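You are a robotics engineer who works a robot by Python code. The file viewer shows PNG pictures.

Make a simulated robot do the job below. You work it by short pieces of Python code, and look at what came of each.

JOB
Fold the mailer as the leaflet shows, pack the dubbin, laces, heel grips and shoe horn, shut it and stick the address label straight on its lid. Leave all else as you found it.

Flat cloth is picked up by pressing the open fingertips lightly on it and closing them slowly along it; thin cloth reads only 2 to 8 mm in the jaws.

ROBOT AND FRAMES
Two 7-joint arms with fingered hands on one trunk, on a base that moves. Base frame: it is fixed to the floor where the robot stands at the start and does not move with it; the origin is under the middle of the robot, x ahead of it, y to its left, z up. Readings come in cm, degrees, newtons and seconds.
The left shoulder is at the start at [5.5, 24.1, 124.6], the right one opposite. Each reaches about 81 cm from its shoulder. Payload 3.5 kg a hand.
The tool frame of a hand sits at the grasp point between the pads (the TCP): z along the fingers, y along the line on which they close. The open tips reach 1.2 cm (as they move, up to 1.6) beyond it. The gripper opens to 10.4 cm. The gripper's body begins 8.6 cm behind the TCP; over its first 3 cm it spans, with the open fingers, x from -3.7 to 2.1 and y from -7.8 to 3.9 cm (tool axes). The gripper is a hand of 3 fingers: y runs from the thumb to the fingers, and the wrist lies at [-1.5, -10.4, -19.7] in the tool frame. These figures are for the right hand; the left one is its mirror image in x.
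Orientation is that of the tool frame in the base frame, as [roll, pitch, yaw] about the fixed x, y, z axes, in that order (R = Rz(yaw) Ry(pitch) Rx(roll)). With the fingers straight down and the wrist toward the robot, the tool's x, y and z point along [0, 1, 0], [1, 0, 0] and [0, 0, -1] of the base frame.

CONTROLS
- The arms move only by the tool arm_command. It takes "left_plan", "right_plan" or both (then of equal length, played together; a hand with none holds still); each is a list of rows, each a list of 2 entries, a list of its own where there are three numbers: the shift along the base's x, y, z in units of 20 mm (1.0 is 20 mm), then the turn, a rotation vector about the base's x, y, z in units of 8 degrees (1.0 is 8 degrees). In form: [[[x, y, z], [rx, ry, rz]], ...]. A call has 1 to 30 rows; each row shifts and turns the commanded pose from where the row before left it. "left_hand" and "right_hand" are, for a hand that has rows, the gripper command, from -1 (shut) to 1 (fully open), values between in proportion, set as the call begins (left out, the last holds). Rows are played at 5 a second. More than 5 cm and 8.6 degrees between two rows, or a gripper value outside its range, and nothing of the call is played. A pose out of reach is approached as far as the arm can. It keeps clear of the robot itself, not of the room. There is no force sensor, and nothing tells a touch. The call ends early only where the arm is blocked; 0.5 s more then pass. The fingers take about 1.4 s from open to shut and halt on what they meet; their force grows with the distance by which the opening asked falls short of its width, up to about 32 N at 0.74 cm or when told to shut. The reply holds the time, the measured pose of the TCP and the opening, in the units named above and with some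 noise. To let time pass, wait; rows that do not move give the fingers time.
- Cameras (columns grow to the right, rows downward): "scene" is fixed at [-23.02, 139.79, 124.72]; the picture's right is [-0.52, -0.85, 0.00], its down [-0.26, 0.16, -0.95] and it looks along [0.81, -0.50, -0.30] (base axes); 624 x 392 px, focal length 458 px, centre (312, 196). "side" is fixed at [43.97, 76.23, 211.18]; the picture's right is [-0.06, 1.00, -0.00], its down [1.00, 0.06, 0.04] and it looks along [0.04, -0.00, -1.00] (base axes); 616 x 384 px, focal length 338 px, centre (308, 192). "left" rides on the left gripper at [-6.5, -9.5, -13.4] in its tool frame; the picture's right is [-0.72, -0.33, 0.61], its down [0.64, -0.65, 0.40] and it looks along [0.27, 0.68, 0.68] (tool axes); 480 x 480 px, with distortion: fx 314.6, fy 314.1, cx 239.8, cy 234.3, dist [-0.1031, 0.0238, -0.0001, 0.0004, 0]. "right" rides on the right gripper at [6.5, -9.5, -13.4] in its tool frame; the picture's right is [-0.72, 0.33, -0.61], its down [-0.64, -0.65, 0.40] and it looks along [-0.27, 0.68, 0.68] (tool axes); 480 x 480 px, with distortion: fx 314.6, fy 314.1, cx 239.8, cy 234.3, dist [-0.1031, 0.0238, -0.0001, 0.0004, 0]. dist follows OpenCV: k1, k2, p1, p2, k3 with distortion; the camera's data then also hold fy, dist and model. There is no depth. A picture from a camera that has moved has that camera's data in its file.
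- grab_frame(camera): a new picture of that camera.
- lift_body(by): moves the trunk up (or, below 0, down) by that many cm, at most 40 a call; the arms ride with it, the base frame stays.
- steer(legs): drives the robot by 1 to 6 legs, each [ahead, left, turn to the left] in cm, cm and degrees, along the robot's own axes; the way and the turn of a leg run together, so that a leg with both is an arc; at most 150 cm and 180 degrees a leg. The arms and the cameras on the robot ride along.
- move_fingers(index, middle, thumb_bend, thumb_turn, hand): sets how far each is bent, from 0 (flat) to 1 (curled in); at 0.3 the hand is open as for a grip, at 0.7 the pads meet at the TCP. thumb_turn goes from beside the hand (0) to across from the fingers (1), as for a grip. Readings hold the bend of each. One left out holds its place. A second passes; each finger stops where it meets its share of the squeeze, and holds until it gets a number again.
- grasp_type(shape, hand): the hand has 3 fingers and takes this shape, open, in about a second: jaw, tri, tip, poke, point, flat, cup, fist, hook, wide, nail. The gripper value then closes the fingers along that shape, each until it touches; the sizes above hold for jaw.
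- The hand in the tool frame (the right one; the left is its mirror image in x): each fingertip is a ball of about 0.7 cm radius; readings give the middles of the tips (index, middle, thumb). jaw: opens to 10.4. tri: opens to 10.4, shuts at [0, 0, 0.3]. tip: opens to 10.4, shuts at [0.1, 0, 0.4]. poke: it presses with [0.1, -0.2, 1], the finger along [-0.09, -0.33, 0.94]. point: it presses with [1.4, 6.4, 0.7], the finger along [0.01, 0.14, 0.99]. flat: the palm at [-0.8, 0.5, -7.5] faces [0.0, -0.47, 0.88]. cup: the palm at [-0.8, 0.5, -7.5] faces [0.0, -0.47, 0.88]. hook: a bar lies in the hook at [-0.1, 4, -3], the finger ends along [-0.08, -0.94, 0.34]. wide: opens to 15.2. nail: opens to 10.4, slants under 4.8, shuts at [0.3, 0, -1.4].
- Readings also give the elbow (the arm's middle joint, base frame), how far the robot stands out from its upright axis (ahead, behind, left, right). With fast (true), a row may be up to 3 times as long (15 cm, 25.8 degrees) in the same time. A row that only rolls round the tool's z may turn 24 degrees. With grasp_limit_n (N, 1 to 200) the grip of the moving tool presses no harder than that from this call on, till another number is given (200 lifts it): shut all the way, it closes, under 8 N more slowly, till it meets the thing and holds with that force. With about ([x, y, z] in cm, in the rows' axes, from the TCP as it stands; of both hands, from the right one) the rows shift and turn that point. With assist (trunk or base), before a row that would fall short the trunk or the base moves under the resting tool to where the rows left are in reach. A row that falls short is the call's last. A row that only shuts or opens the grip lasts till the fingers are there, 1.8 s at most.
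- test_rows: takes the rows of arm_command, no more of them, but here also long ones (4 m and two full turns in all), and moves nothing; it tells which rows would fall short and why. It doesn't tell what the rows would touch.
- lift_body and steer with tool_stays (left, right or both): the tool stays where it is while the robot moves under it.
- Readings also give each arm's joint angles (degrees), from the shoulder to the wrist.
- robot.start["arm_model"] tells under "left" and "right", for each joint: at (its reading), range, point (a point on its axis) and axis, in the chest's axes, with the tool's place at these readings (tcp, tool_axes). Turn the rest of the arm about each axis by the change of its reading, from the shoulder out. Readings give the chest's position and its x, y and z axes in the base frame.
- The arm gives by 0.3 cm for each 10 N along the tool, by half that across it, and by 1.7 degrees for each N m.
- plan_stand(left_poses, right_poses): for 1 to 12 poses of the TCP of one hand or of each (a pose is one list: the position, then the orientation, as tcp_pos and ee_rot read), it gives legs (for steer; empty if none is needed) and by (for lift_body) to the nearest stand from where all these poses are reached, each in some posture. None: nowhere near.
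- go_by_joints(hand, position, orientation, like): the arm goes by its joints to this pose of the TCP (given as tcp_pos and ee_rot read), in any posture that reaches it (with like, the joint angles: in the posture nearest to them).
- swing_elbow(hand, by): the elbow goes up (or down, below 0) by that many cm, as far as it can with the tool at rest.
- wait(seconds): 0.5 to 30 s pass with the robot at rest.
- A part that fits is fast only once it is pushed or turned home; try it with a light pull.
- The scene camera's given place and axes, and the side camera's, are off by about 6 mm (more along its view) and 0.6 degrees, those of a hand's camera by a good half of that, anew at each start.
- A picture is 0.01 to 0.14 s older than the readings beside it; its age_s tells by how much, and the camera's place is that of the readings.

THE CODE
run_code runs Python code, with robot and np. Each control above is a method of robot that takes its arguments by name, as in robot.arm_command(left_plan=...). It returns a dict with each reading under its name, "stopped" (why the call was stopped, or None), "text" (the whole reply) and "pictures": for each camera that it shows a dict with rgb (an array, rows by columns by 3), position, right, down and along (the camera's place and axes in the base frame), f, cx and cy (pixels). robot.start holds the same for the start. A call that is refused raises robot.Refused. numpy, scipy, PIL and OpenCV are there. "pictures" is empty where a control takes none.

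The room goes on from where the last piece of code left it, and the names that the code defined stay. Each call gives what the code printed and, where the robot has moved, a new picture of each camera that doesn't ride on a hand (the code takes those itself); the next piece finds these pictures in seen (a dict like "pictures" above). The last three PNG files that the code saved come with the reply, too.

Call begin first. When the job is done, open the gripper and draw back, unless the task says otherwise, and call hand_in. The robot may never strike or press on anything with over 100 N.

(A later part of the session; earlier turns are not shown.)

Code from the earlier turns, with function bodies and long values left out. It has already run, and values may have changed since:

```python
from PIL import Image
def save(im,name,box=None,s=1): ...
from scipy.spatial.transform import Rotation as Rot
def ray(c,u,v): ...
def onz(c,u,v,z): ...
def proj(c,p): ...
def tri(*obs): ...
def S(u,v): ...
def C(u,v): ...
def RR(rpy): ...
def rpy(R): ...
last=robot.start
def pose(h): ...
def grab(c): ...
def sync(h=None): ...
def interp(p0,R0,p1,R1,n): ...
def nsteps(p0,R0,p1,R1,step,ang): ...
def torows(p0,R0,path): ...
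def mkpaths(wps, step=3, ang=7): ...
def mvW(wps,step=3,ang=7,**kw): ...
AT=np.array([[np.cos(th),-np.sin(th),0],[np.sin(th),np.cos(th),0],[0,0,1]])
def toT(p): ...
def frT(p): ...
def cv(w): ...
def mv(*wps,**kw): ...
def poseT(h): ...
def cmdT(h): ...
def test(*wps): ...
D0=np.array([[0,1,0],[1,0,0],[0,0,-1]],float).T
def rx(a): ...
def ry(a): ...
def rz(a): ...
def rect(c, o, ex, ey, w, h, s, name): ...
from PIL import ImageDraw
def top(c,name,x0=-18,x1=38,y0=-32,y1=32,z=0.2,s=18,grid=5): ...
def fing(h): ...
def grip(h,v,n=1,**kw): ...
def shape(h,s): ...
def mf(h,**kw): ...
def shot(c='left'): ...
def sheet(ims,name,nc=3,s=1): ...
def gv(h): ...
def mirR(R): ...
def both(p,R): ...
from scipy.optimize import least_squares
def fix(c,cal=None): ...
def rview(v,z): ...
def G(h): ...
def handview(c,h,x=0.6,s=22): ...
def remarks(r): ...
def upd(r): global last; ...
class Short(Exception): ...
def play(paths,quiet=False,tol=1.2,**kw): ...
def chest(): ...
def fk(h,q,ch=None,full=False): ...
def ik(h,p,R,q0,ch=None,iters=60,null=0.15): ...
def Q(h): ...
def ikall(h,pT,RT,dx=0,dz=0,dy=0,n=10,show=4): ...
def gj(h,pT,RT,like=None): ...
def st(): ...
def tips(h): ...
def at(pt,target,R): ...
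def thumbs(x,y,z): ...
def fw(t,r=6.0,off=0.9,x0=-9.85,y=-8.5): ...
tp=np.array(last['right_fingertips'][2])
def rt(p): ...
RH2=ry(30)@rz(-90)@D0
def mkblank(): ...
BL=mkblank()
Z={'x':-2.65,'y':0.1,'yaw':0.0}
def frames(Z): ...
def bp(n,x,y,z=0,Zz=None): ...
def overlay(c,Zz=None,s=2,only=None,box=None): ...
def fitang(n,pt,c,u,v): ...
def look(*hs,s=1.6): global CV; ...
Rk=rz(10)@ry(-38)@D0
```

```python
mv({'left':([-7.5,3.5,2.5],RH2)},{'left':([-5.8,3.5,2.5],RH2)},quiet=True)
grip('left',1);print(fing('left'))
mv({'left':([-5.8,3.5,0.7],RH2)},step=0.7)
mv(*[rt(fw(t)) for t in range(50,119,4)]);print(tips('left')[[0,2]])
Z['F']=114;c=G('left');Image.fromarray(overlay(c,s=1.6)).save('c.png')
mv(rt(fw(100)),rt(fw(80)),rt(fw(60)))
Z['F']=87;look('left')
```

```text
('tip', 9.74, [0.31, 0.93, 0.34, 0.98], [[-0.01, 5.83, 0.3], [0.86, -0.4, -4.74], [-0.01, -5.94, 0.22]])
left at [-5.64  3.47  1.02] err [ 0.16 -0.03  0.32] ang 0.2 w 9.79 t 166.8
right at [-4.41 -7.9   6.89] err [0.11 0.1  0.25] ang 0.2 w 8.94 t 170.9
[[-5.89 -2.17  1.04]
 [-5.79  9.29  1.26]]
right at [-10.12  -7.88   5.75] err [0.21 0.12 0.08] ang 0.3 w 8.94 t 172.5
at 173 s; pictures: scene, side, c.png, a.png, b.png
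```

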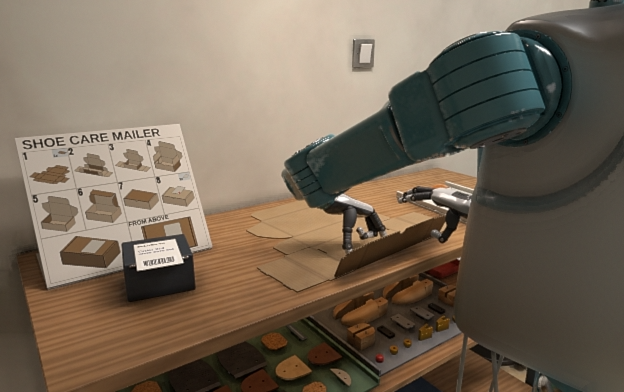

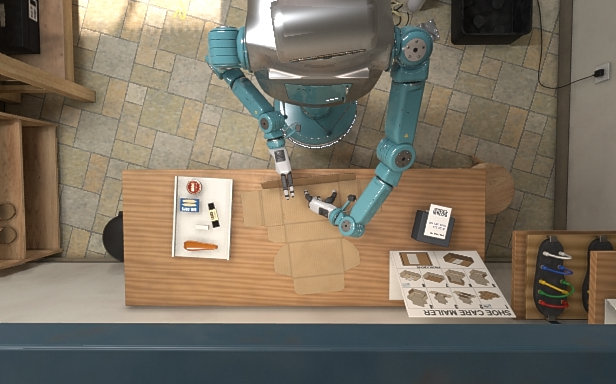

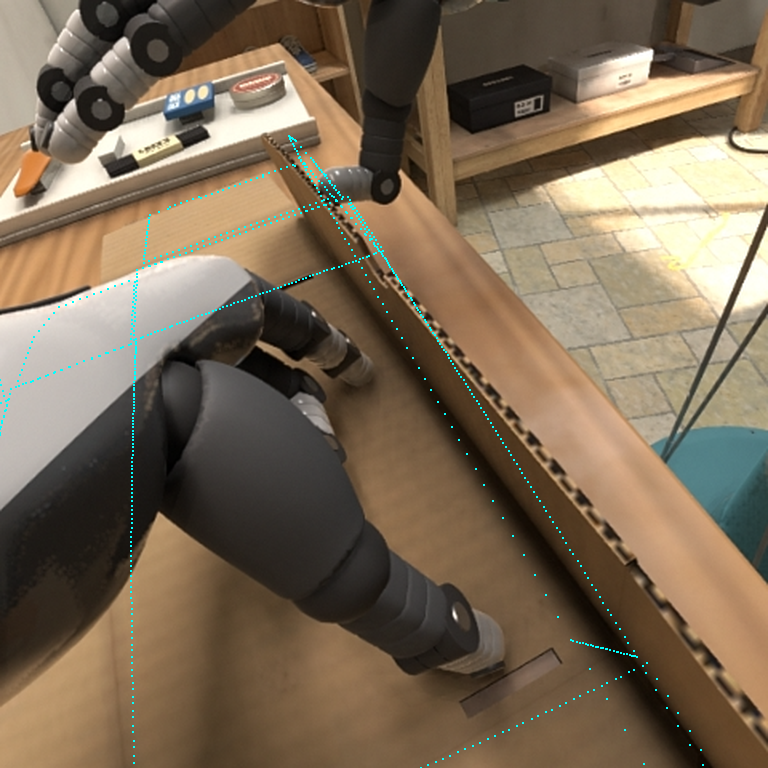

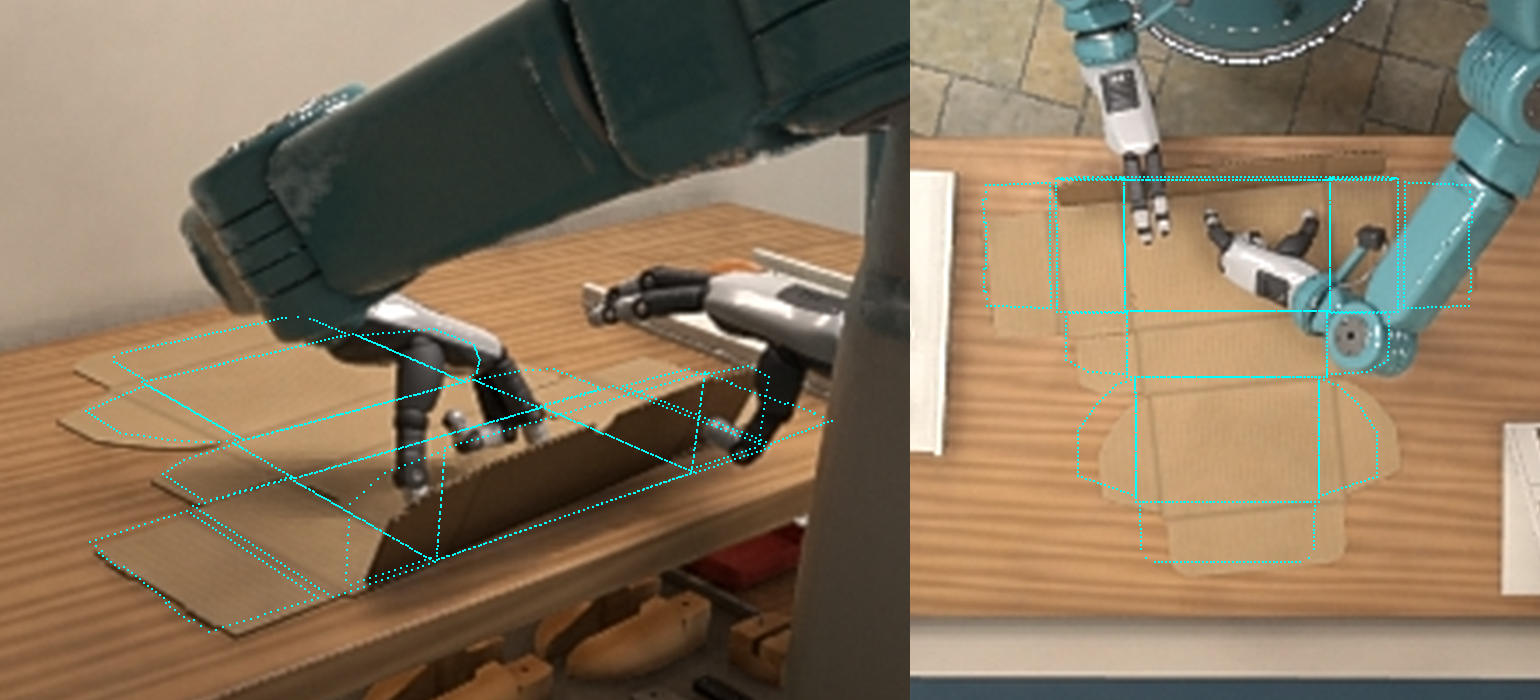

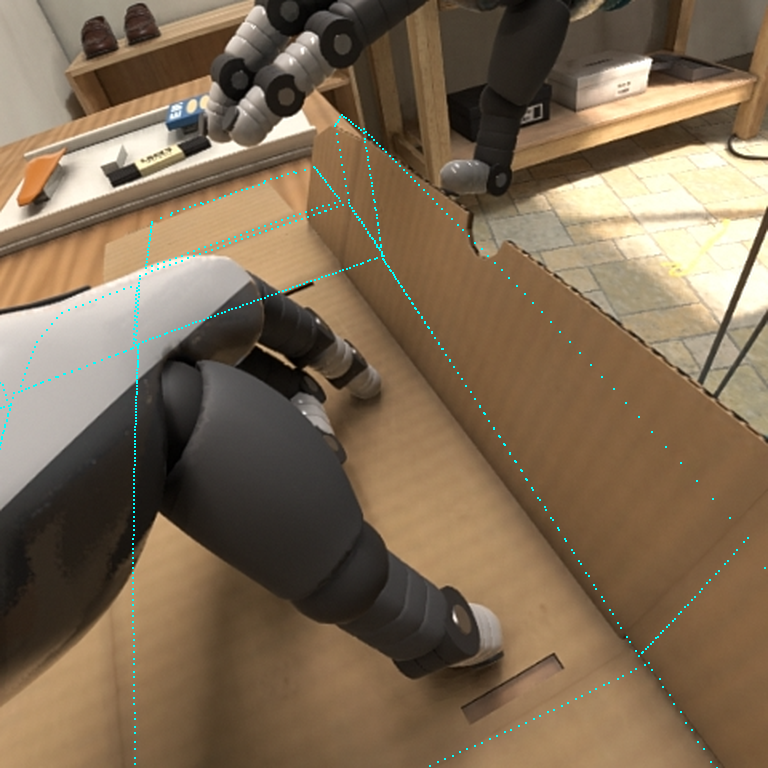

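```python
def fit(obs,free,show=True):
    def res(q):
        Zz=dict(Z,**dict(zip(free,q)));Fr=frames(Zz);r=[]
        for c,n,pt,uv in obs:
            R,t=Fr[n];w=frT(R@np.array([pt[0],pt[1],0.])+t);r+=list(proj(c,w)[0]-uv)
        return np.r_[r,(q-q0)*0.002]
    q0=np.array([Z.get(k,0) for k in free],float)
    so=least_squares(res,q0,loss='soft_l1',f_scale=2)
    Z.update({k:float(np.round(v,2)) for k,v in zip(free,so.x)})
    if show: print({k:Z[k] for k in free},'res',np.round(np.linalg.norm(so.fun[:2*len(obs)].reshape(-1,2),axis=1),1))
# clicks on the look() sheets
def A(n,pt,u,v):
    if u<910: return (CV['scene'],n,pt,np.array([230+u/3.5-.5,110+v/3.5-.5]))
    return (CV['side'],n,pt,np.array([220+(u-910)/3.5-.5,130+v/3.5-.5]))
def Bc(h,n,pt,u,v,s=1.6): return (CV[h],n,pt,np.array([(u%(480*s))/s-.5,v/s-.5]))
fit([A('iL',(-6.6,26.45),234,635),A('iL',(6.6,26.45),90,556),A('dL',(25.5,16.45),57,421),A('lid',(28.35,-10.1),1165,516),A('lid',(28.35,10.1),1346,497),A('iR',(-6.6,-26.45),984,216),A('iR',(6.6,-26.45),997,335),
     Bc('left','F',(-14.35,1),510,241),Bc('left','F',(-7.15,11),632,637),A('eFL',(-12.6,17.7),391,519)],['x','y','yaw','F'])
look('left')
```

```text
{'x': -1.72, 'y': 0.37, 'yaw': 5.6, 'F': 68.82} res [1.9 0.5 0.5 0.6 1.  0.5 0.6 2.  0.5 1.5]
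at 175 s; pictures: a.png, b.png
```

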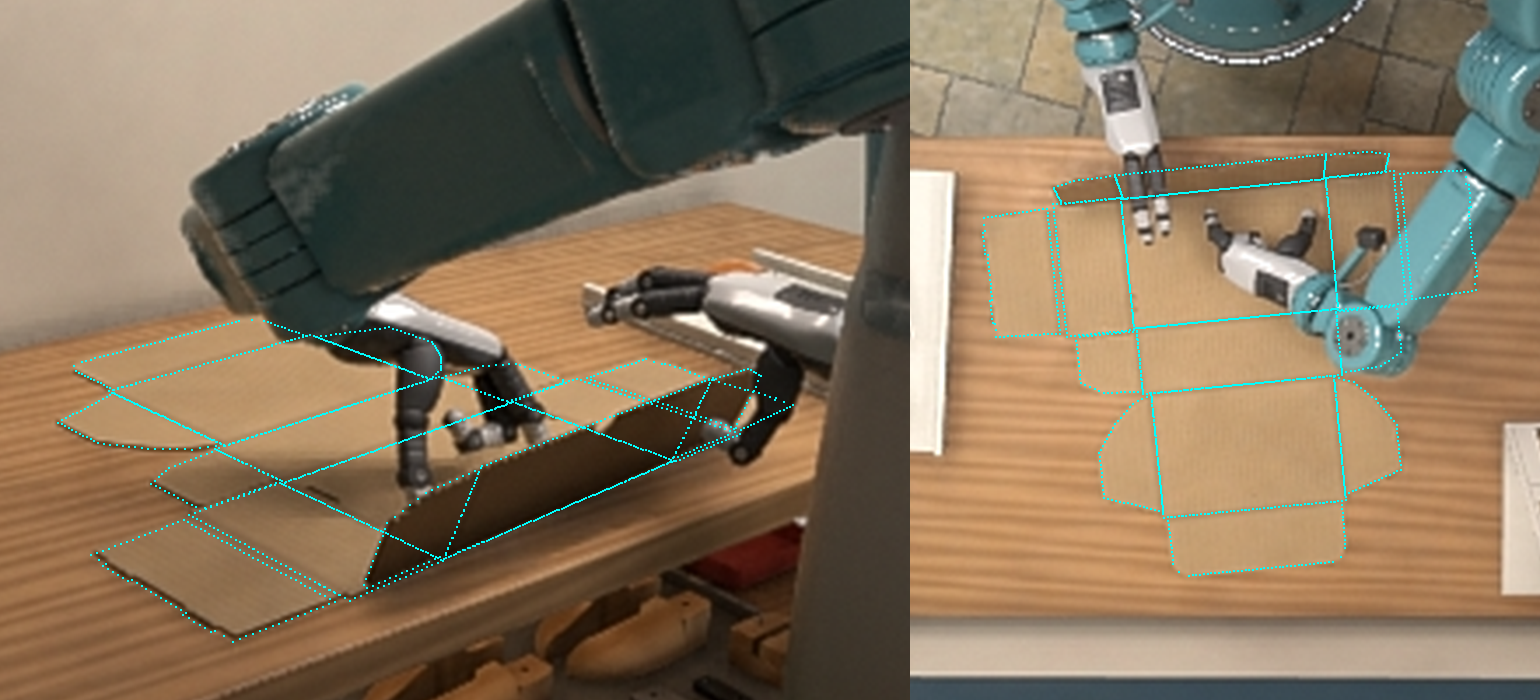

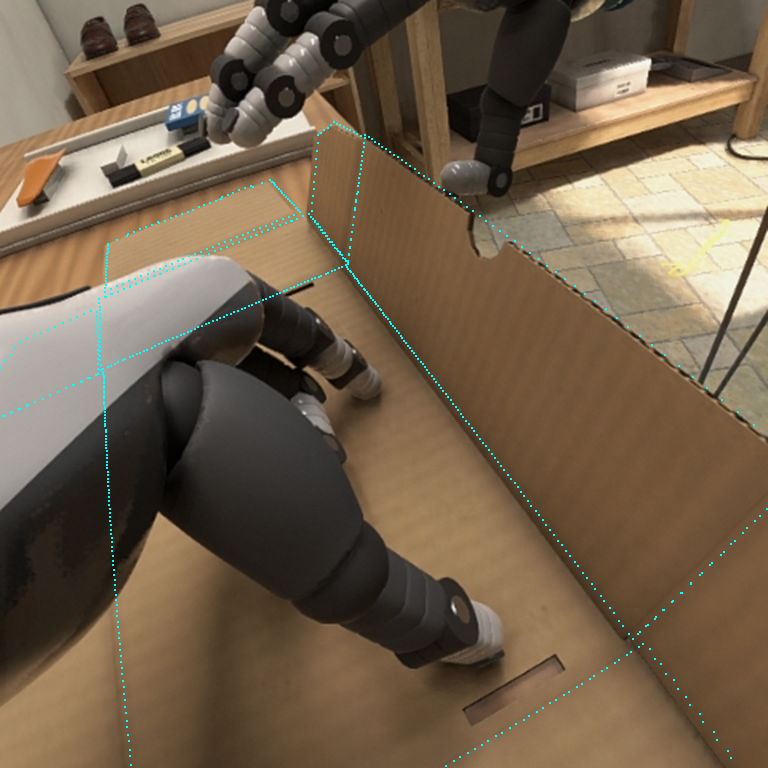

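```python
def Bp(p): return rz(Z['yaw'])@np.array(p,float)+[Z['x'],Z['y'],0]
def BR_(R): return rz(Z['yaw'])@R
def Bq(p,R): return (Bp(p),BR_(R))
def Bat(pt,p,R): return at(pt,Bp(p),BR_(R))
def toB(p): return (np.array(p,float)-[Z['x'],Z['y'],0])@rz(Z['yaw'])
mv(rt([-16.5,-8.5,5]),rt([-17,-12,11]),quiet=True)
shape('right','point');upd(robot.wait(seconds=1));print(fing('right'))
RH3=ry(33)@rz(-90)@D0
mv({'left':(cmdT('left')[0]+[0,0,2],None)},{'left':Bq([-3.4,0.5,2.5],RH3)},quiet=True)
grip('left',1);print(fing('left'))
mv({'left':Bq([-3.4,0.5,0.6],RH3)},step=0.7);print(toB(tips('left')))
Rp=rz(20)@ry(-55)@D0
ip=np.array(last['right_fingertips'][0])
def fwB(t,r=6.0,off=0.85,y=-1.8):
    t=np.radians(t);return np.array([-7.15-r*np.cos(t)-off*np.sin(t),y,0.1+r*np.sin(t)-off*np.cos(t)])
test(*[{'right':Bat(ip,fwB(t),Rp)} for t in(55,90,128)])
```

```text
REM: ['right hand out of reach, approached as far as the arm can: row 4 (row 4: joint 4 at its end (1 is at the shoulder); short by 1.6 cm and 0.0 degrees)']
right at [-13.32 -10.98  10.44] err [ 0.37  0.52 -1.38] ang 0.2 w 8.94 t 177.8
Traceback (most recent call last):
  File "code36", line 7, in <module>
    mv(rt([-16.5,-8.5,5]),rt([-17,-12,11]),quiet=True)
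    ~~^^^^^^^^^^^^^^^^^^^^^^^^^^^^^^^^^^^^^^^^^^^^^^^^
  File "code5", line 51, in mv
    def mv(*wps,**kw): return mvW([cv(w) for w in wps],**kw)
                              ~~~^^^^^^^^^^^^^^^^^^^^^^^^^^^
  File "code5", line 43, in mvW
    def mvW(wps,step=3,ang=7,**kw): return play(mkpaths(wps,step,ang),**kw)
                                           ~~~~^^^^^^^^^^^^^^^^^^^^^^^^^^^^
  File "code13", line 28, in play
    raise Short('fell short')
Short: fell short
at 178 s; pictures: scene, side
```

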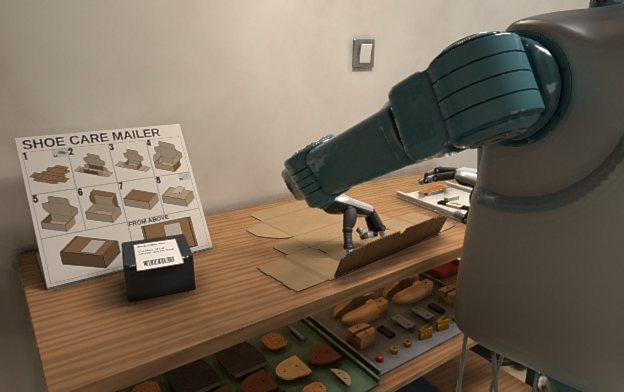

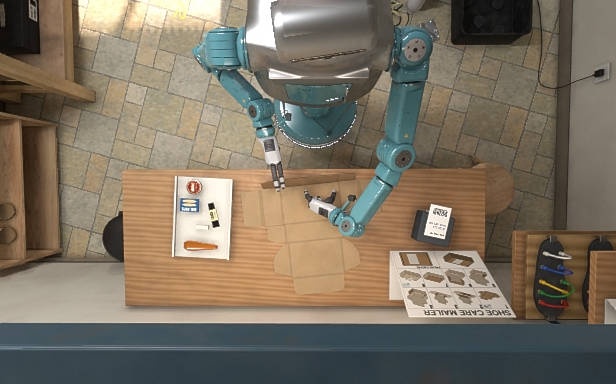

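```python
mv({'right':([-12,-13,10],rz(35)@ry(-40)@D0)})
shape('right','point');upd(robot.wait(seconds=1));print(fing('right'))
RH3=ry(33)@rz(-90)@D0
mv({'left':(cmdT('left')[0]+[0,0,2],None)},{'left':Bq([-3.4,0.5,2.5],RH3)},quiet=True)
grip('left',1);print(fing('left'))
mv({'left':Bq([-3.4,0.5,0.6],RH3)},step=0.7);print(toB(tips('left')))
Rp=rz(35)@ry(-45)@D0
ip=np.array(last['right_fingertips'][0])
def fwB(t,r=6.0,off=0.85,y=-1.8):
    t=np.radians(t);return np.array([-7.15-r*np.cos(t)-off*np.sin(t),y,0.1+r*np.sin(t)-off*np.cos(t)])
test(*[{'right':Bat(ip,p,Rp)} for p in([-13,-8,10],[-13,-2,6],fwB(65),fwB(90),fwB(128))])
```

```text
right at [-11.88 -12.82  10.06] err [0.12 0.18 0.06] ang 0.4 w 8.94 t 181.0
('point', 0.0, [0.29, 1.0, 0.98, 0.87], [[1.26, 5.91, 0.33], [-1.01, -0.68, -5.71], [1.69, 3.13, -2.68]])
('tip', 10.41, [0.3, 0.93, 0.3, 0.97], [[0.0, 5.85, 0.26], [0.86, -0.4, -4.74], [-0.03, -6.0, 0.23]])
left at [-5.14  0.44  0.96] err [ 0.01 -0.1   0.36] ang 0.1 w 10.41 t 186.1
[[-3.56 -5.43  0.84]
 [-0.1   0.79  4.47]
 [-3.68  6.43  0.99]]
every row is in reach
right fingertips at the last pose, as now bent (base frame): [[48.9, 74.2, 87.4], [44.0, 66.3, 87.0], [45.6, 71.6, 87.5]]
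at 186 s; pictures: scene, side
```

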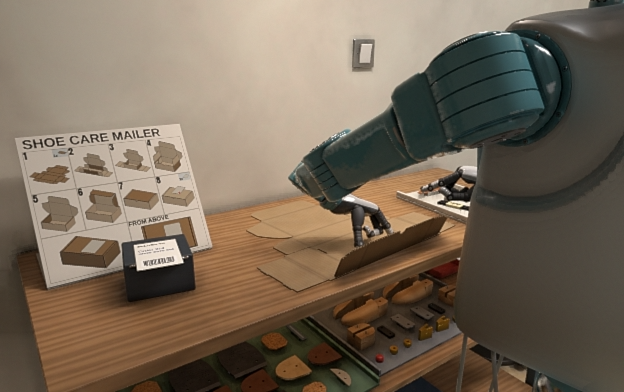

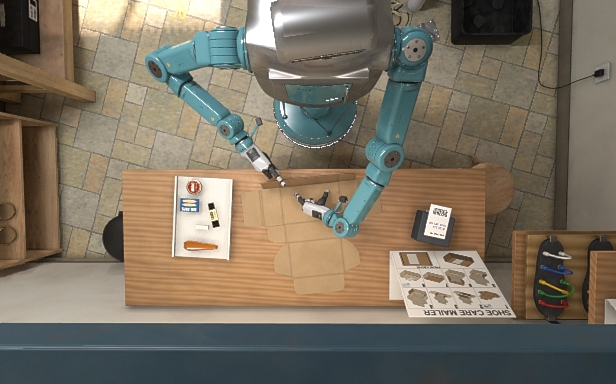

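```python
mv(*[{'right':Bat(ip,p,Rp)} for p in([-13,-8,10],[-13,-2,6])],quiet=True)
mv(*[{'right':Bat(ip,fwB(t),Rp)} for t in range(62,111,4)])
Z['F']=108;c=G('left');ims=[overlay(c,s=1.6)]
mv(*[{'right':Bat(ip,fwB(t),Rp)} for t in range(114,127,4)]);print(toB(tips('left')),toB(tips('right')))
Z['F']=124;c=G('left');ims+=[overlay(c,s=1.6)];sheet(ims,'c.png',2)
look('right')
```

```text
right at [-10.03  -5.51   2.32] err [-0.09  0.32  0.24] ang 0.5 w 9.59 t 190.7
right at [-8.37 -5.37  1.54] err [-0.01  0.3   0.03] ang 0.6 w 0.02 t 192.0
[[-3.6  -4.72  0.76]
 [-0.05  0.76  4.71]
 [-3.55  6.04  1.17]] [[ -4.33  -1.35   6.14]
 [-10.32  -8.52   5.05]
 [ -7.93  -3.53   5.65]]
at 193 s; pictures: scene, side, c.png, a.png, b.png
```

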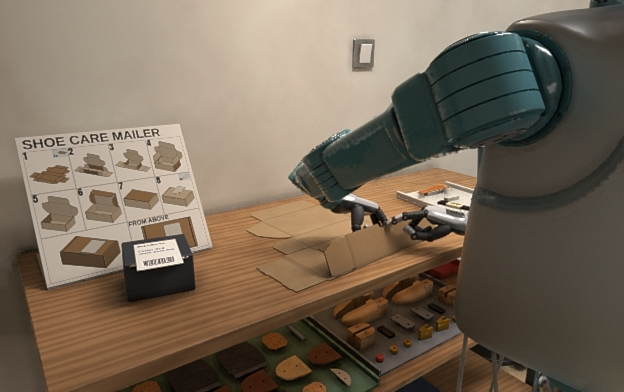

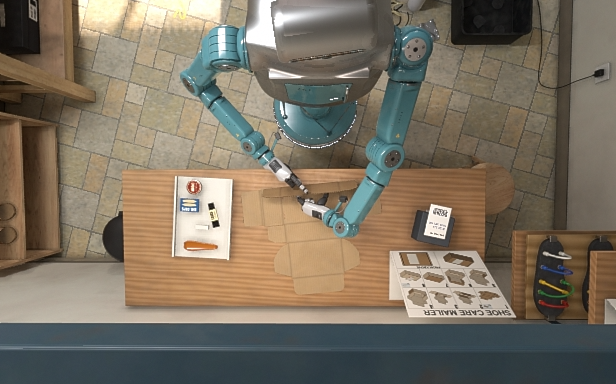

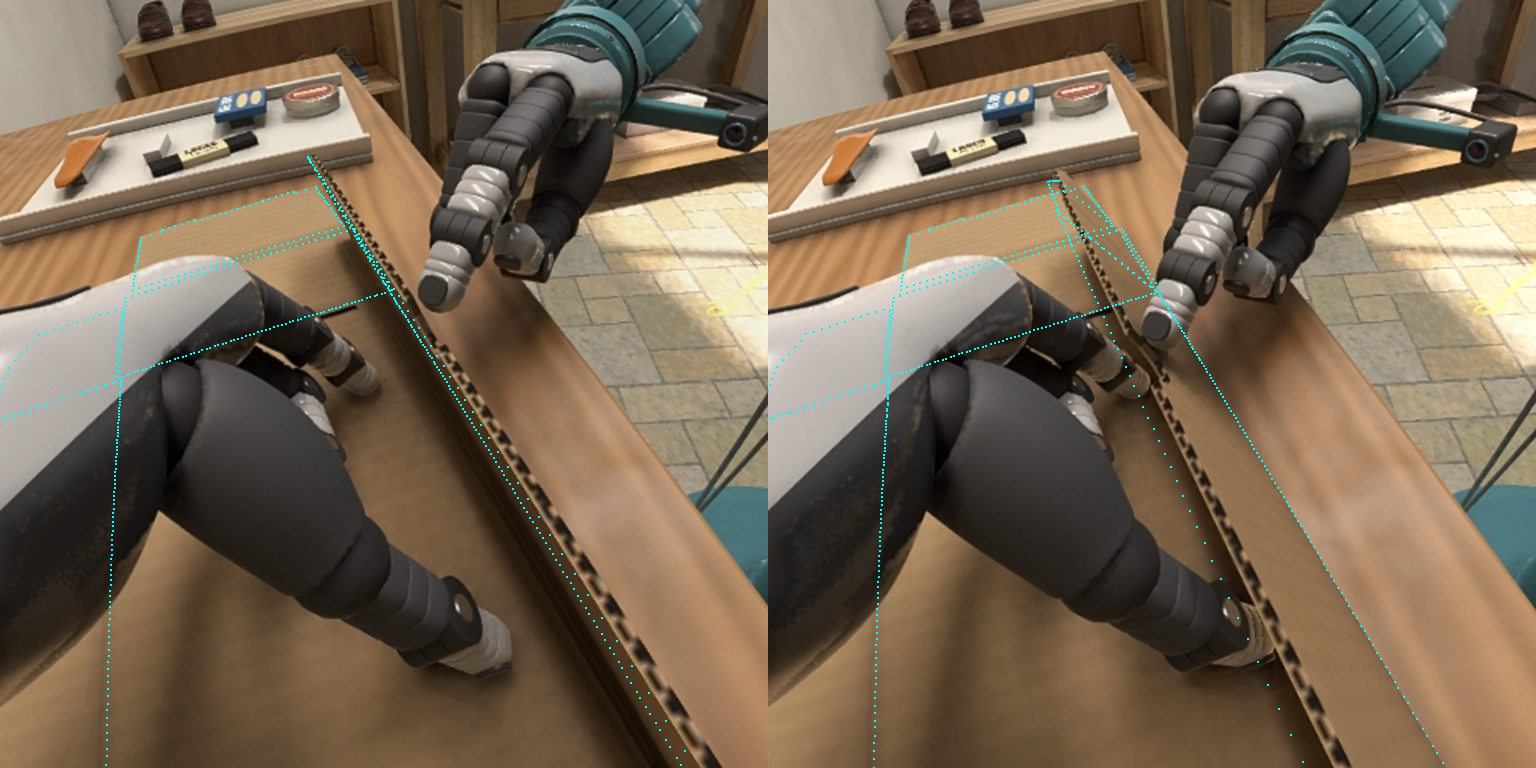

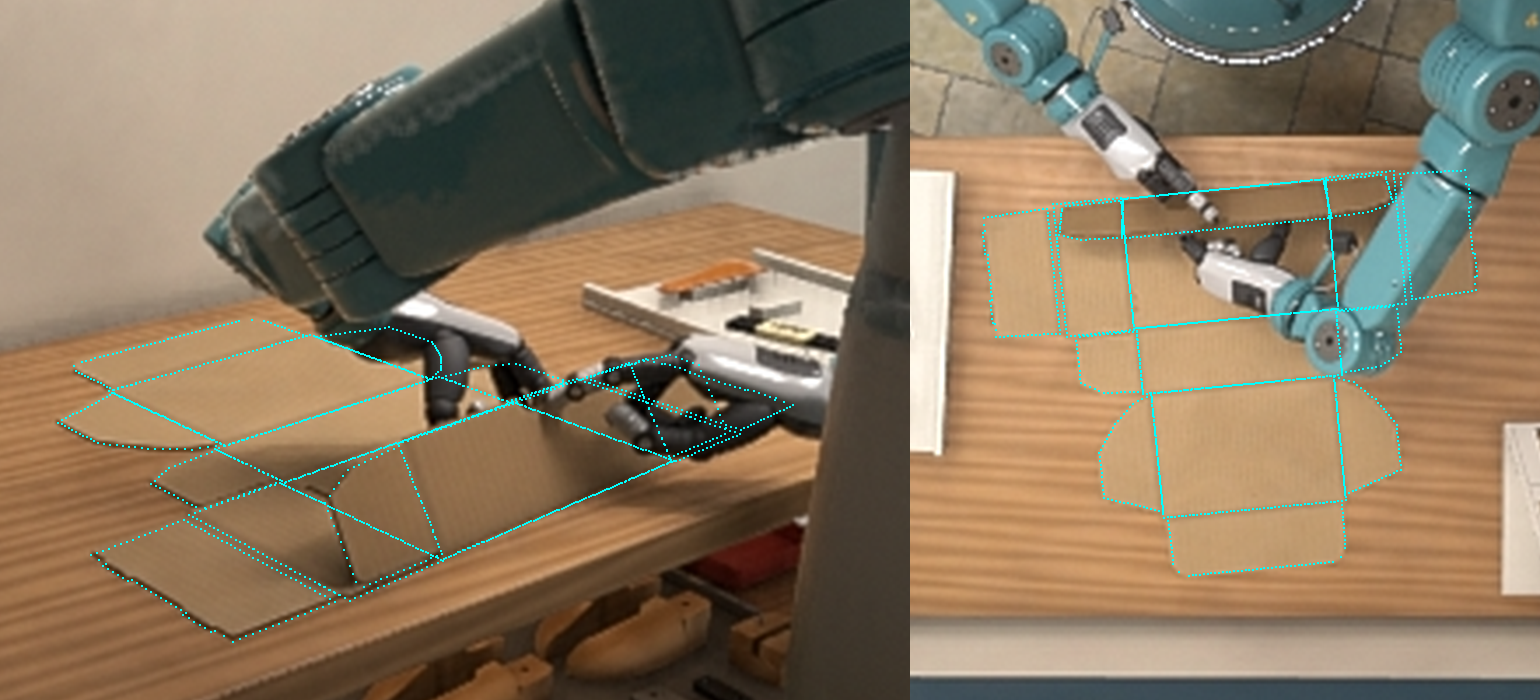

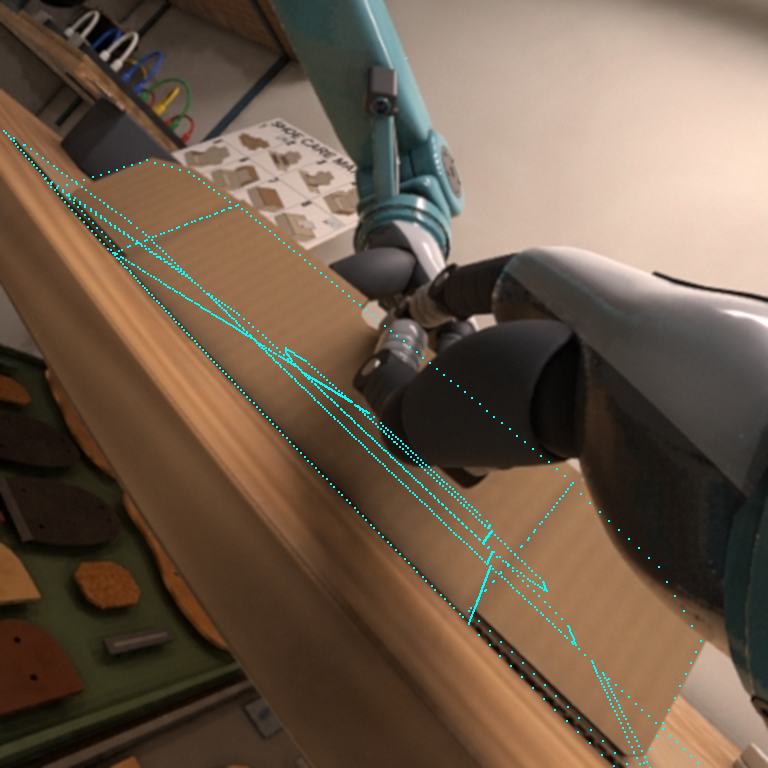

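```python
mv(*[{'right':Bat(ip,fwB(t),Rp)} for t in (115,100,85,70)])
upd(robot.wait(seconds=2))
Z['F']=86;look('left')
```

```text
right at [-13.98  -6.11   1.56] err [0.04 0.11 0.06] ang 0.3 w 0.02 t 196.0
at 198 s; pictures: scene, side, a.png, b.png
```

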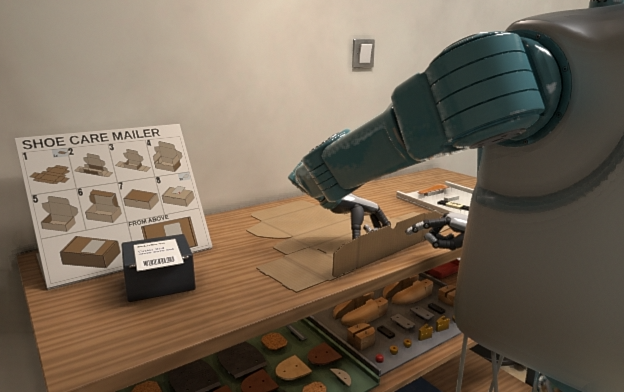

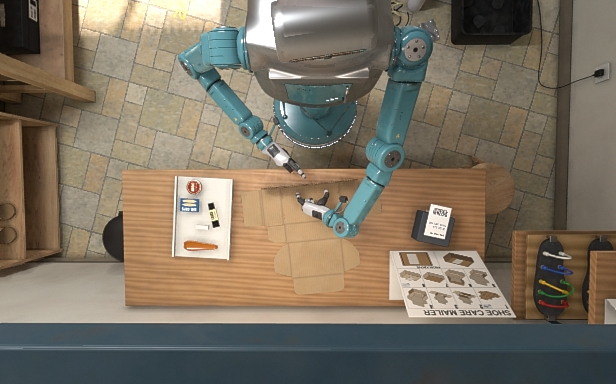

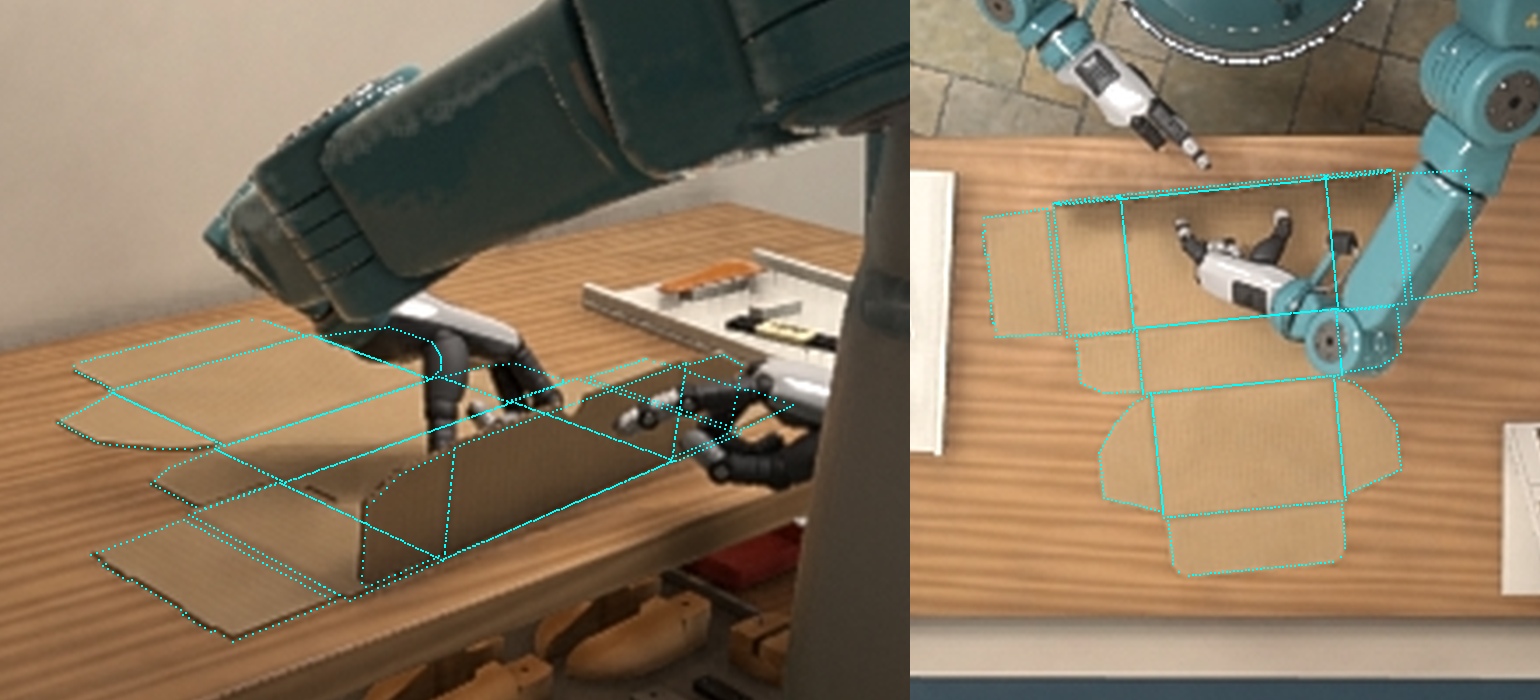

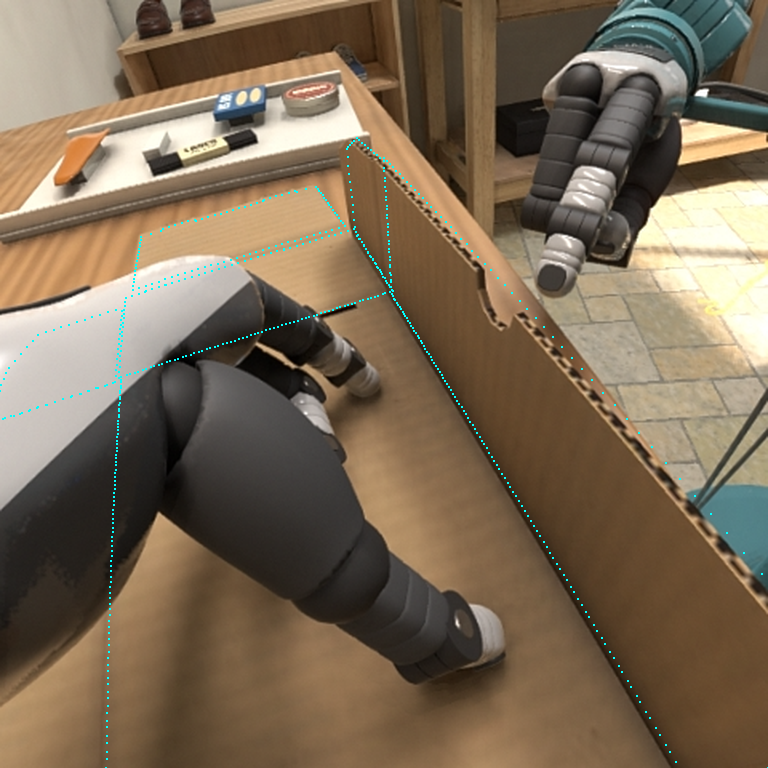

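```python
Z['F']=88
from matplotlib.path import Path as MPath
```

```text
Traceback (most recent call last):
  File "code40", line 3, in <module>
    from matplotlib.path import Path as MPath
ModuleNotFoundError: No module named 'matplotlib'
at 198 s; pictures: none, as the robot has not moved
```

```python
Z['F']=88
def seg(a,b,r0,r1,name,d=0.8):
    a=np.array(a,float);b=np.array(b,float);n=max(2,int(np.linalg.norm(b-a)/d)+1)
    return [(a+(b-a)*t,r0+(r1-r0)*t,name) for t in np.linspace(0,1,n)]
def finger(mcp,tip,name):
    mcp=np.array(mcp,float);tip=np.array(tip,float);v=tip-mcp;d=np.linalg.norm(v);u=v/d
    n=np.array([0,u[2],-u[1]]);n/=np.linalg.norm(n)
    L1=4.7;L2=3.55 if d>6.5 else 3.3
    d=min(d,L1+L2-0.01);a=(L1*L1-L2*L2+d*d)/(2*d);hh=np.sqrt(max(0,L1*L1-a*a))
    pip=mcp+u*a+n*hh;out=seg(mcp,pip,1.15,1.1,name+'1')
    if d<6: 
        dip=(pip+tip)/2+np.array([0,-0.9,1.0]);out+=seg(pip,dip,1.05,1.0,name+'2')+seg(dip,tip+[0,-0.8,0],0.95,0.9,name+'2')
    else: out+=seg(pip,tip,1.05,0.8,name+'2')[:-2]+seg(tip+(pip-tip)*0.25,tip,0.85,0.78,name+'T')
    return out
def handpts(h,tp3=None):
    t=np.array(tp3 if tp3 is not None else last[h+'_fingertips'],float).copy()
    if h=='left' and tp3 is None: t[:,0]*=-1
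    o=finger([0.7,3.4,-7.5],t[0],'idx')+finger([-1.3,3.4,-7.5],t[1],'mid')
    for x in(0.3,-1.5): o+=seg([x,3,-7.9],[x,-1,-9.6],1.3,1.8,'palm')+seg([x,-1,-9.6],[x-.3,-5.5,-11.8],1.8,2.2,'palm')
    b=np.array([0.6,-1.8,-9.2]);v=t[2]-b;d=np.linalg.norm(v);u=v/d
    n=np.array([0,-1,0.])-u*(-u[1]);n/=np.linalg.norm(n);hh=np.sqrt(max(0,5.25**2-(d/2)**2))
    m1=b+u*d*0.42+n*hh*0.8;m2=b+u*(d-2.2+hh*0.45)+n*hh*0.85
    o+=seg(b+u,m1,1.9,1.3,'th1')+seg(m1,m2,1.2,1.1,'th2')+seg(m2,t[2],0.95,0.78,'thT')
    o+=seg([-1.5,-6.6,-14.4],[-1.5,-10.4,-19.7],3.2,3.2,'wrist')+[(np.array([-1.5,-10.4,-19.7]),4.6,'wrist')]
    o+=seg([0.5,-8,-15.8],[6.5,-10,-14.3],0.8,0.8,'cam')+[(np.array([6.7,-10.1,-14.0]),1.8,'cam')]
    Pn=np.array([a[0] for a in o]);
    if h=='left': Pn[:,0]*=-1
    return Pn,np.array([a[1] for a in o]),[a[2] for a in o]
def handT(h,pR=None,tp3=None,arm=True,q=None):
    p,R=pR or poseT(h);Pn,r,nm=handpts(h,tp3);W=p+Pn@R.T
    if arm:
        if q is None: q=ik(h,frT(p),AT@R,Q(h),iters=25,null=0.05)[0] if pR else Q(h)
        pts=toT(fk(h,q,None,True)[2]);o=seg(pts[5],pts[3],3.8,5,'fore',2)+seg(pts[3],pts[1],5,5.5,'upper',3)
        W=np.vstack([W,[a[0] for a in o]]);r=np.r_[r,[a[1] for a in o]];nm=nm+[a[2] for a in o]
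    return W,r,nm
def pdist(W,poly,R,t):
    Lc=(W-t)@R;xy=Lc[:,:2];Pp=np.array(poly,float);a=Pp;b=np.roll(Pp,-1,0);e=b-a
    w=xy[:,None]-a[None];tt=np.clip((w*e).sum(2)/(e*e).sum(1),0,1);d=np.linalg.norm(w-tt[...,None]*e,axis=2).min(1)
    cr=((a[None,:,1]>xy[:,None,1])!=(b[None,:,1]>xy[:,None,1]))&(xy[:,None,0]<e[None,:,0]*(xy[:,None,1]-a[None,:,1])/(e[None,:,1]+1e-12)+a[None,:,0])
    d[cr.sum(1)%2==1]=0
    return np.hypot(d,Lc[:,2])-0.1
BOX={'table':([-14.5,-72,-4],[38.5,68,-0.08]),'tray':([-12,-52,0],[21,-29.5,4]),'disp':([-3,38,0],[13,54,9]),'leaf':([17,29.5,0],[38,65,12]),'leaf2':([27,29.5,0],[38,65,27]),'wall':([39.5,-99,-9],[50,99,99])}
def clear(H,Zz=None,other=None,lim=1.0,skip=(),pr=True):
    W,r,nm=H;out={};nm=np.array(nm)
    def add(k,d):
        for part in set(nm[d<lim]):
            if (part,k) in skip or part in skip or k in skip: continue
            out[part+'/'+k]=round(float(d[nm==part].min()),1)
    for n,(R,t) in frames(Zz or Z).items(): add(n,pdist(W,BL[n][3],R,t)-r)
    for n,(lo,hi) in BOX.items(): add(n,np.linalg.norm(W-np.clip(W,lo,hi),axis=1)-r)
    if other: add('other',(np.linalg.norm(W[:,None]-other[0][None],axis=2)-other[1][None]).min(1)-r)
    if pr: print('   ',dict(sorted(out.items(),key=lambda kv:kv[1])))
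    return out
def drawH(im,c,H,s,off=(0,0),col=(255,0,255)):
    I=Image.fromarray(im);d=ImageDraw.Draw(I);W,r,nm=H
    for w,rr in zip(frT(W),r):
        dd=w-c['position'];zz=dd@c['along']
        if zz<0.55*np.linalg.norm(dd): continue
        u,v=(proj(c,w)[0]+0.5-off)*s;k=rr/zz*c['f']*s;d.ellipse([u-k,v-k,u+k,v+k],outline=col)
    return np.array(I)
look('left')
a=overlay(CV['scene'],s=3.5,box=(230,110,490,310),only=['floor']);b=overlay(CV['side'],s=3.5,box=(220,100,400,300),only=['floor']);c=overlay(CV['left'],s=1.6,only=['floor'])
for h in('left','right'):
    H=handT(h);a=drawH(a,CV['scene'],H,3.5,(230,110));b=drawH(b,CV['side'],H,3.5,(220,100));clear(H)
c=drawH(c,CV['left'],H,1.6)
save(np.hstack([a,b]),'a.png');save(c,'b.png')
```

```text
{'idxT/floor': -0.1, 'idxT/table': 0.2, 'thT/floor': 0.3, 'thT/table': 0.5}
    {}
at 200 s; pictures: a.png, b.png
```

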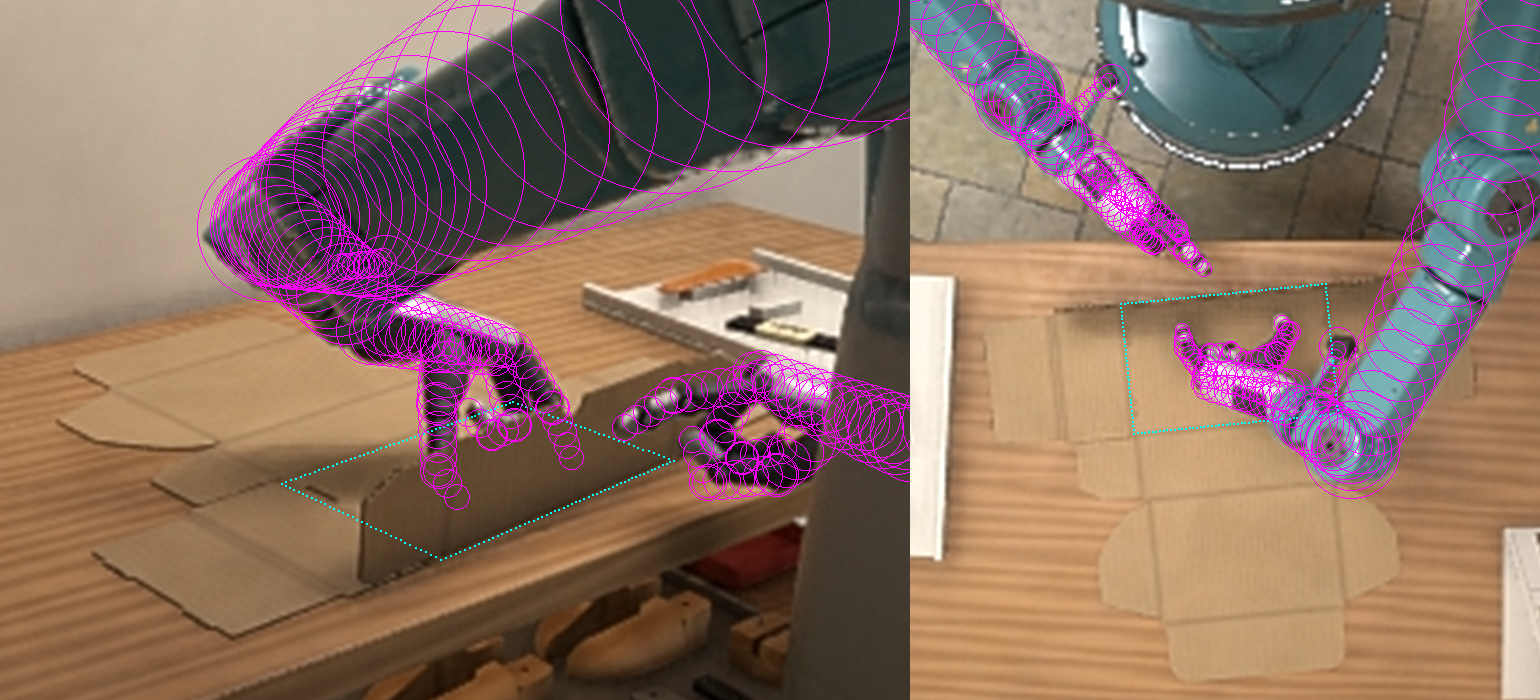

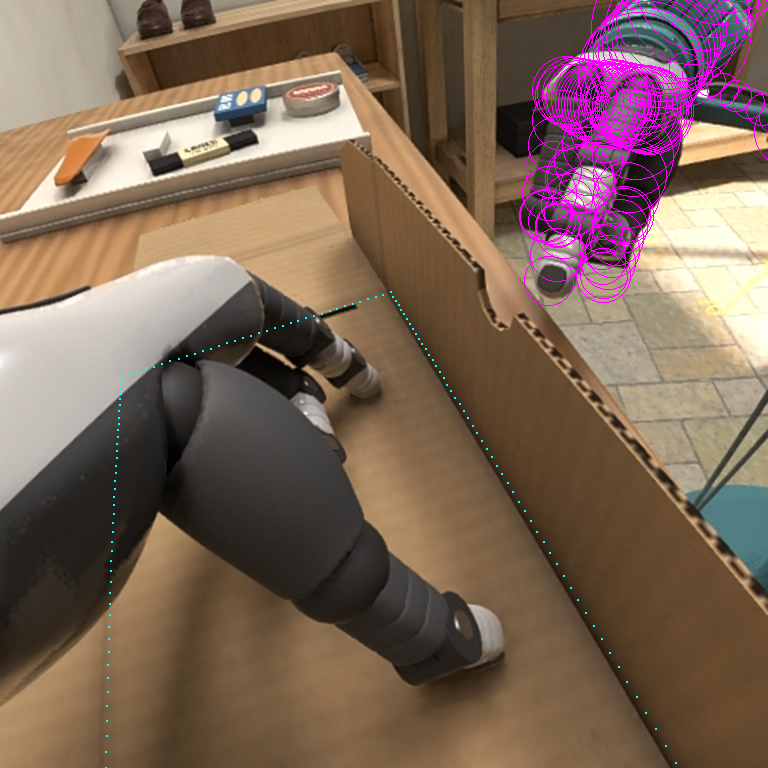

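```python
FLAT=[[1.04,9.32,-2.11],[-1.21,9.79,-1.26],[3.99,5.67,-4.67]]
HALF=[[0.8,7.2,-0.35],[-1.1,7.3,0.0],[3.99,5.67,-4.67]]
def Lm(t): t=np.array(t,float).copy();t[...,0]*=-1;return t
Zo=dict(Z,B=120,lid=12,dR=10)
c0,C0=chest();res_=[]
for nm_,T3 in(('flat',FLAT),('half',HALF)):
  for yaw in(-45,-60,-75):
    for pitch in(5,15,25):
      for px,py in((4.5,-9),(2.5,-9),(0.5,-9),(2.5,-5)):
        R=rz(yaw)@ry(-pitch)@D0;pt=Lm(T3)[:2].mean(0)
        pR=Bat(pt,[px,py,1.0],R)
        q,e,mg=ik('left',frT(pR[0]),AT@pR[1],Q('left'),iters=30)
        o=clear(handT('left',pR,T3,q=q),Zo,lim=4,skip=('floor','table','sL','sR'),pr=False)
        k=min(o,key=o.get) if o else None
        res_.append((o.get(k,4),nm_,yaw,pitch,px,py,k,round(e,1),round(mg)))
res_.sort(key=lambda a:-a[0])
for a in res_[:30]: print(a)
```

```text
(-0.5, 'half', -45, 15, 4.5, -9, 'wrist/tuck', np.float64(0.0), 38)
(-0.6, 'half', -60, 25, 4.5, -9, 'wrist/dL', np.float64(0.0), 41)
(-0.7, 'flat', -45, 5, 2.5, -9, 'th1/F', np.float64(0.0), 40)
(-0.7, 'flat', -45, 5, 2.5, -5, 'th1/F', np.float64(0.0), 42)
(-0.7, 'flat', -75, 25, 2.5, -5, 'cam/eFL', np.float64(0.0), 46)
(-0.8, 'half', -45, 15, 2.5, -9, 'palm/F', np.float64(0.0), 38)
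(-0.8, 'half', -45, 15, 2.5, -5, 'palm/F', np.float64(0.0), 44)
(-0.9, 'half', -60, 15, 0.5, -9, 'wrist/tuck', np.float64(0.0), 44)
(-1.1, 'flat', -60, 15, 2.5, -9, 'palm/F', np.float64(0.0), 45)
(-1.1, 'flat', -60, 15, 2.5, -5, 'palm/F', np.float64(0.0), 50)
(-1.2, 'flat', -75, 25, 0.5, -9, 'wrist/eFL', np.float64(0.0), 44)
(-1.3, 'flat', -45, 5, 0.5, -9, 'palm/F', np.float64(0.0), 40)
(-1.3, 'half', -60, 25, 2.5, -5, 'wrist/eFL', np.float64(0.0), 49)
(-1.4, 'half', -45, 5, 0.5, -9, 'wrist/tuck', np.float64(0.0), 38)
(-1.4, 'half', -60, 25, 2.5, -9, 'wrist/F', np.float64(0.0), 42)
(-1.5, 'flat', -45, 25, 0.5, -9, 'palm/F', np.float64(0.0), 36)
(-1.7, 'flat', -45, 15, 0.5, -9, 'palm/F', np.float64(0.0), 40)
(-1.7, 'flat', -75, 25, 2.5, -9, 'wrist/dL', np.float64(0.0), 41)
(-1.7, 'half', -60, 15, 2.5, -5, 'wrist/dL', np.float64(0.0), 49)
(-1.8, 'half', -45, 25, 0.5, -9, 'palm/F', np.float64(0.0), 36)
(-1.8, 'half', -75, 5, 4.5, -9, 'th1/lid', np.float64(0.0), 37)
(-1.9, 'flat', -60, 5, 2.5, -5, 'wrist/dL', np.float64(0.0), 49)
(-1.9, 'half', -45, 15, 0.5, -9, 'th1/F', np.float64(0.0), 39)
(-2.0, 'flat', -45, 15, 4.5, -9, 'palm/F', np.float64(0.0), 39)
(-2.0, 'flat', -45, 25, 4.5, -9, 'palm/F', np.float64(0.0), 35)
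(-2.0, 'half', -75, 25, 0.5, -9, 'wrist/dL', np.float64(0.0), 44)
(-2.1, 'flat', -45, 15, 2.5, -9, 'palm/F', np.float64(0.0), 40)
(-2.1, 'flat', -45, 15, 2.5, -5, 'palm/F', np.float64(0.0), 43)
(-2.1, 'flat', -45, 25, 2.5, -9, 'palm/F', np.float64(0.0), 35)
(-2.1, 'flat', -45, 25, 2.5, -5, 'palm/F', np.float64(0.0), 42)
at 200 s; pictures: none, as the robot has not moved
```

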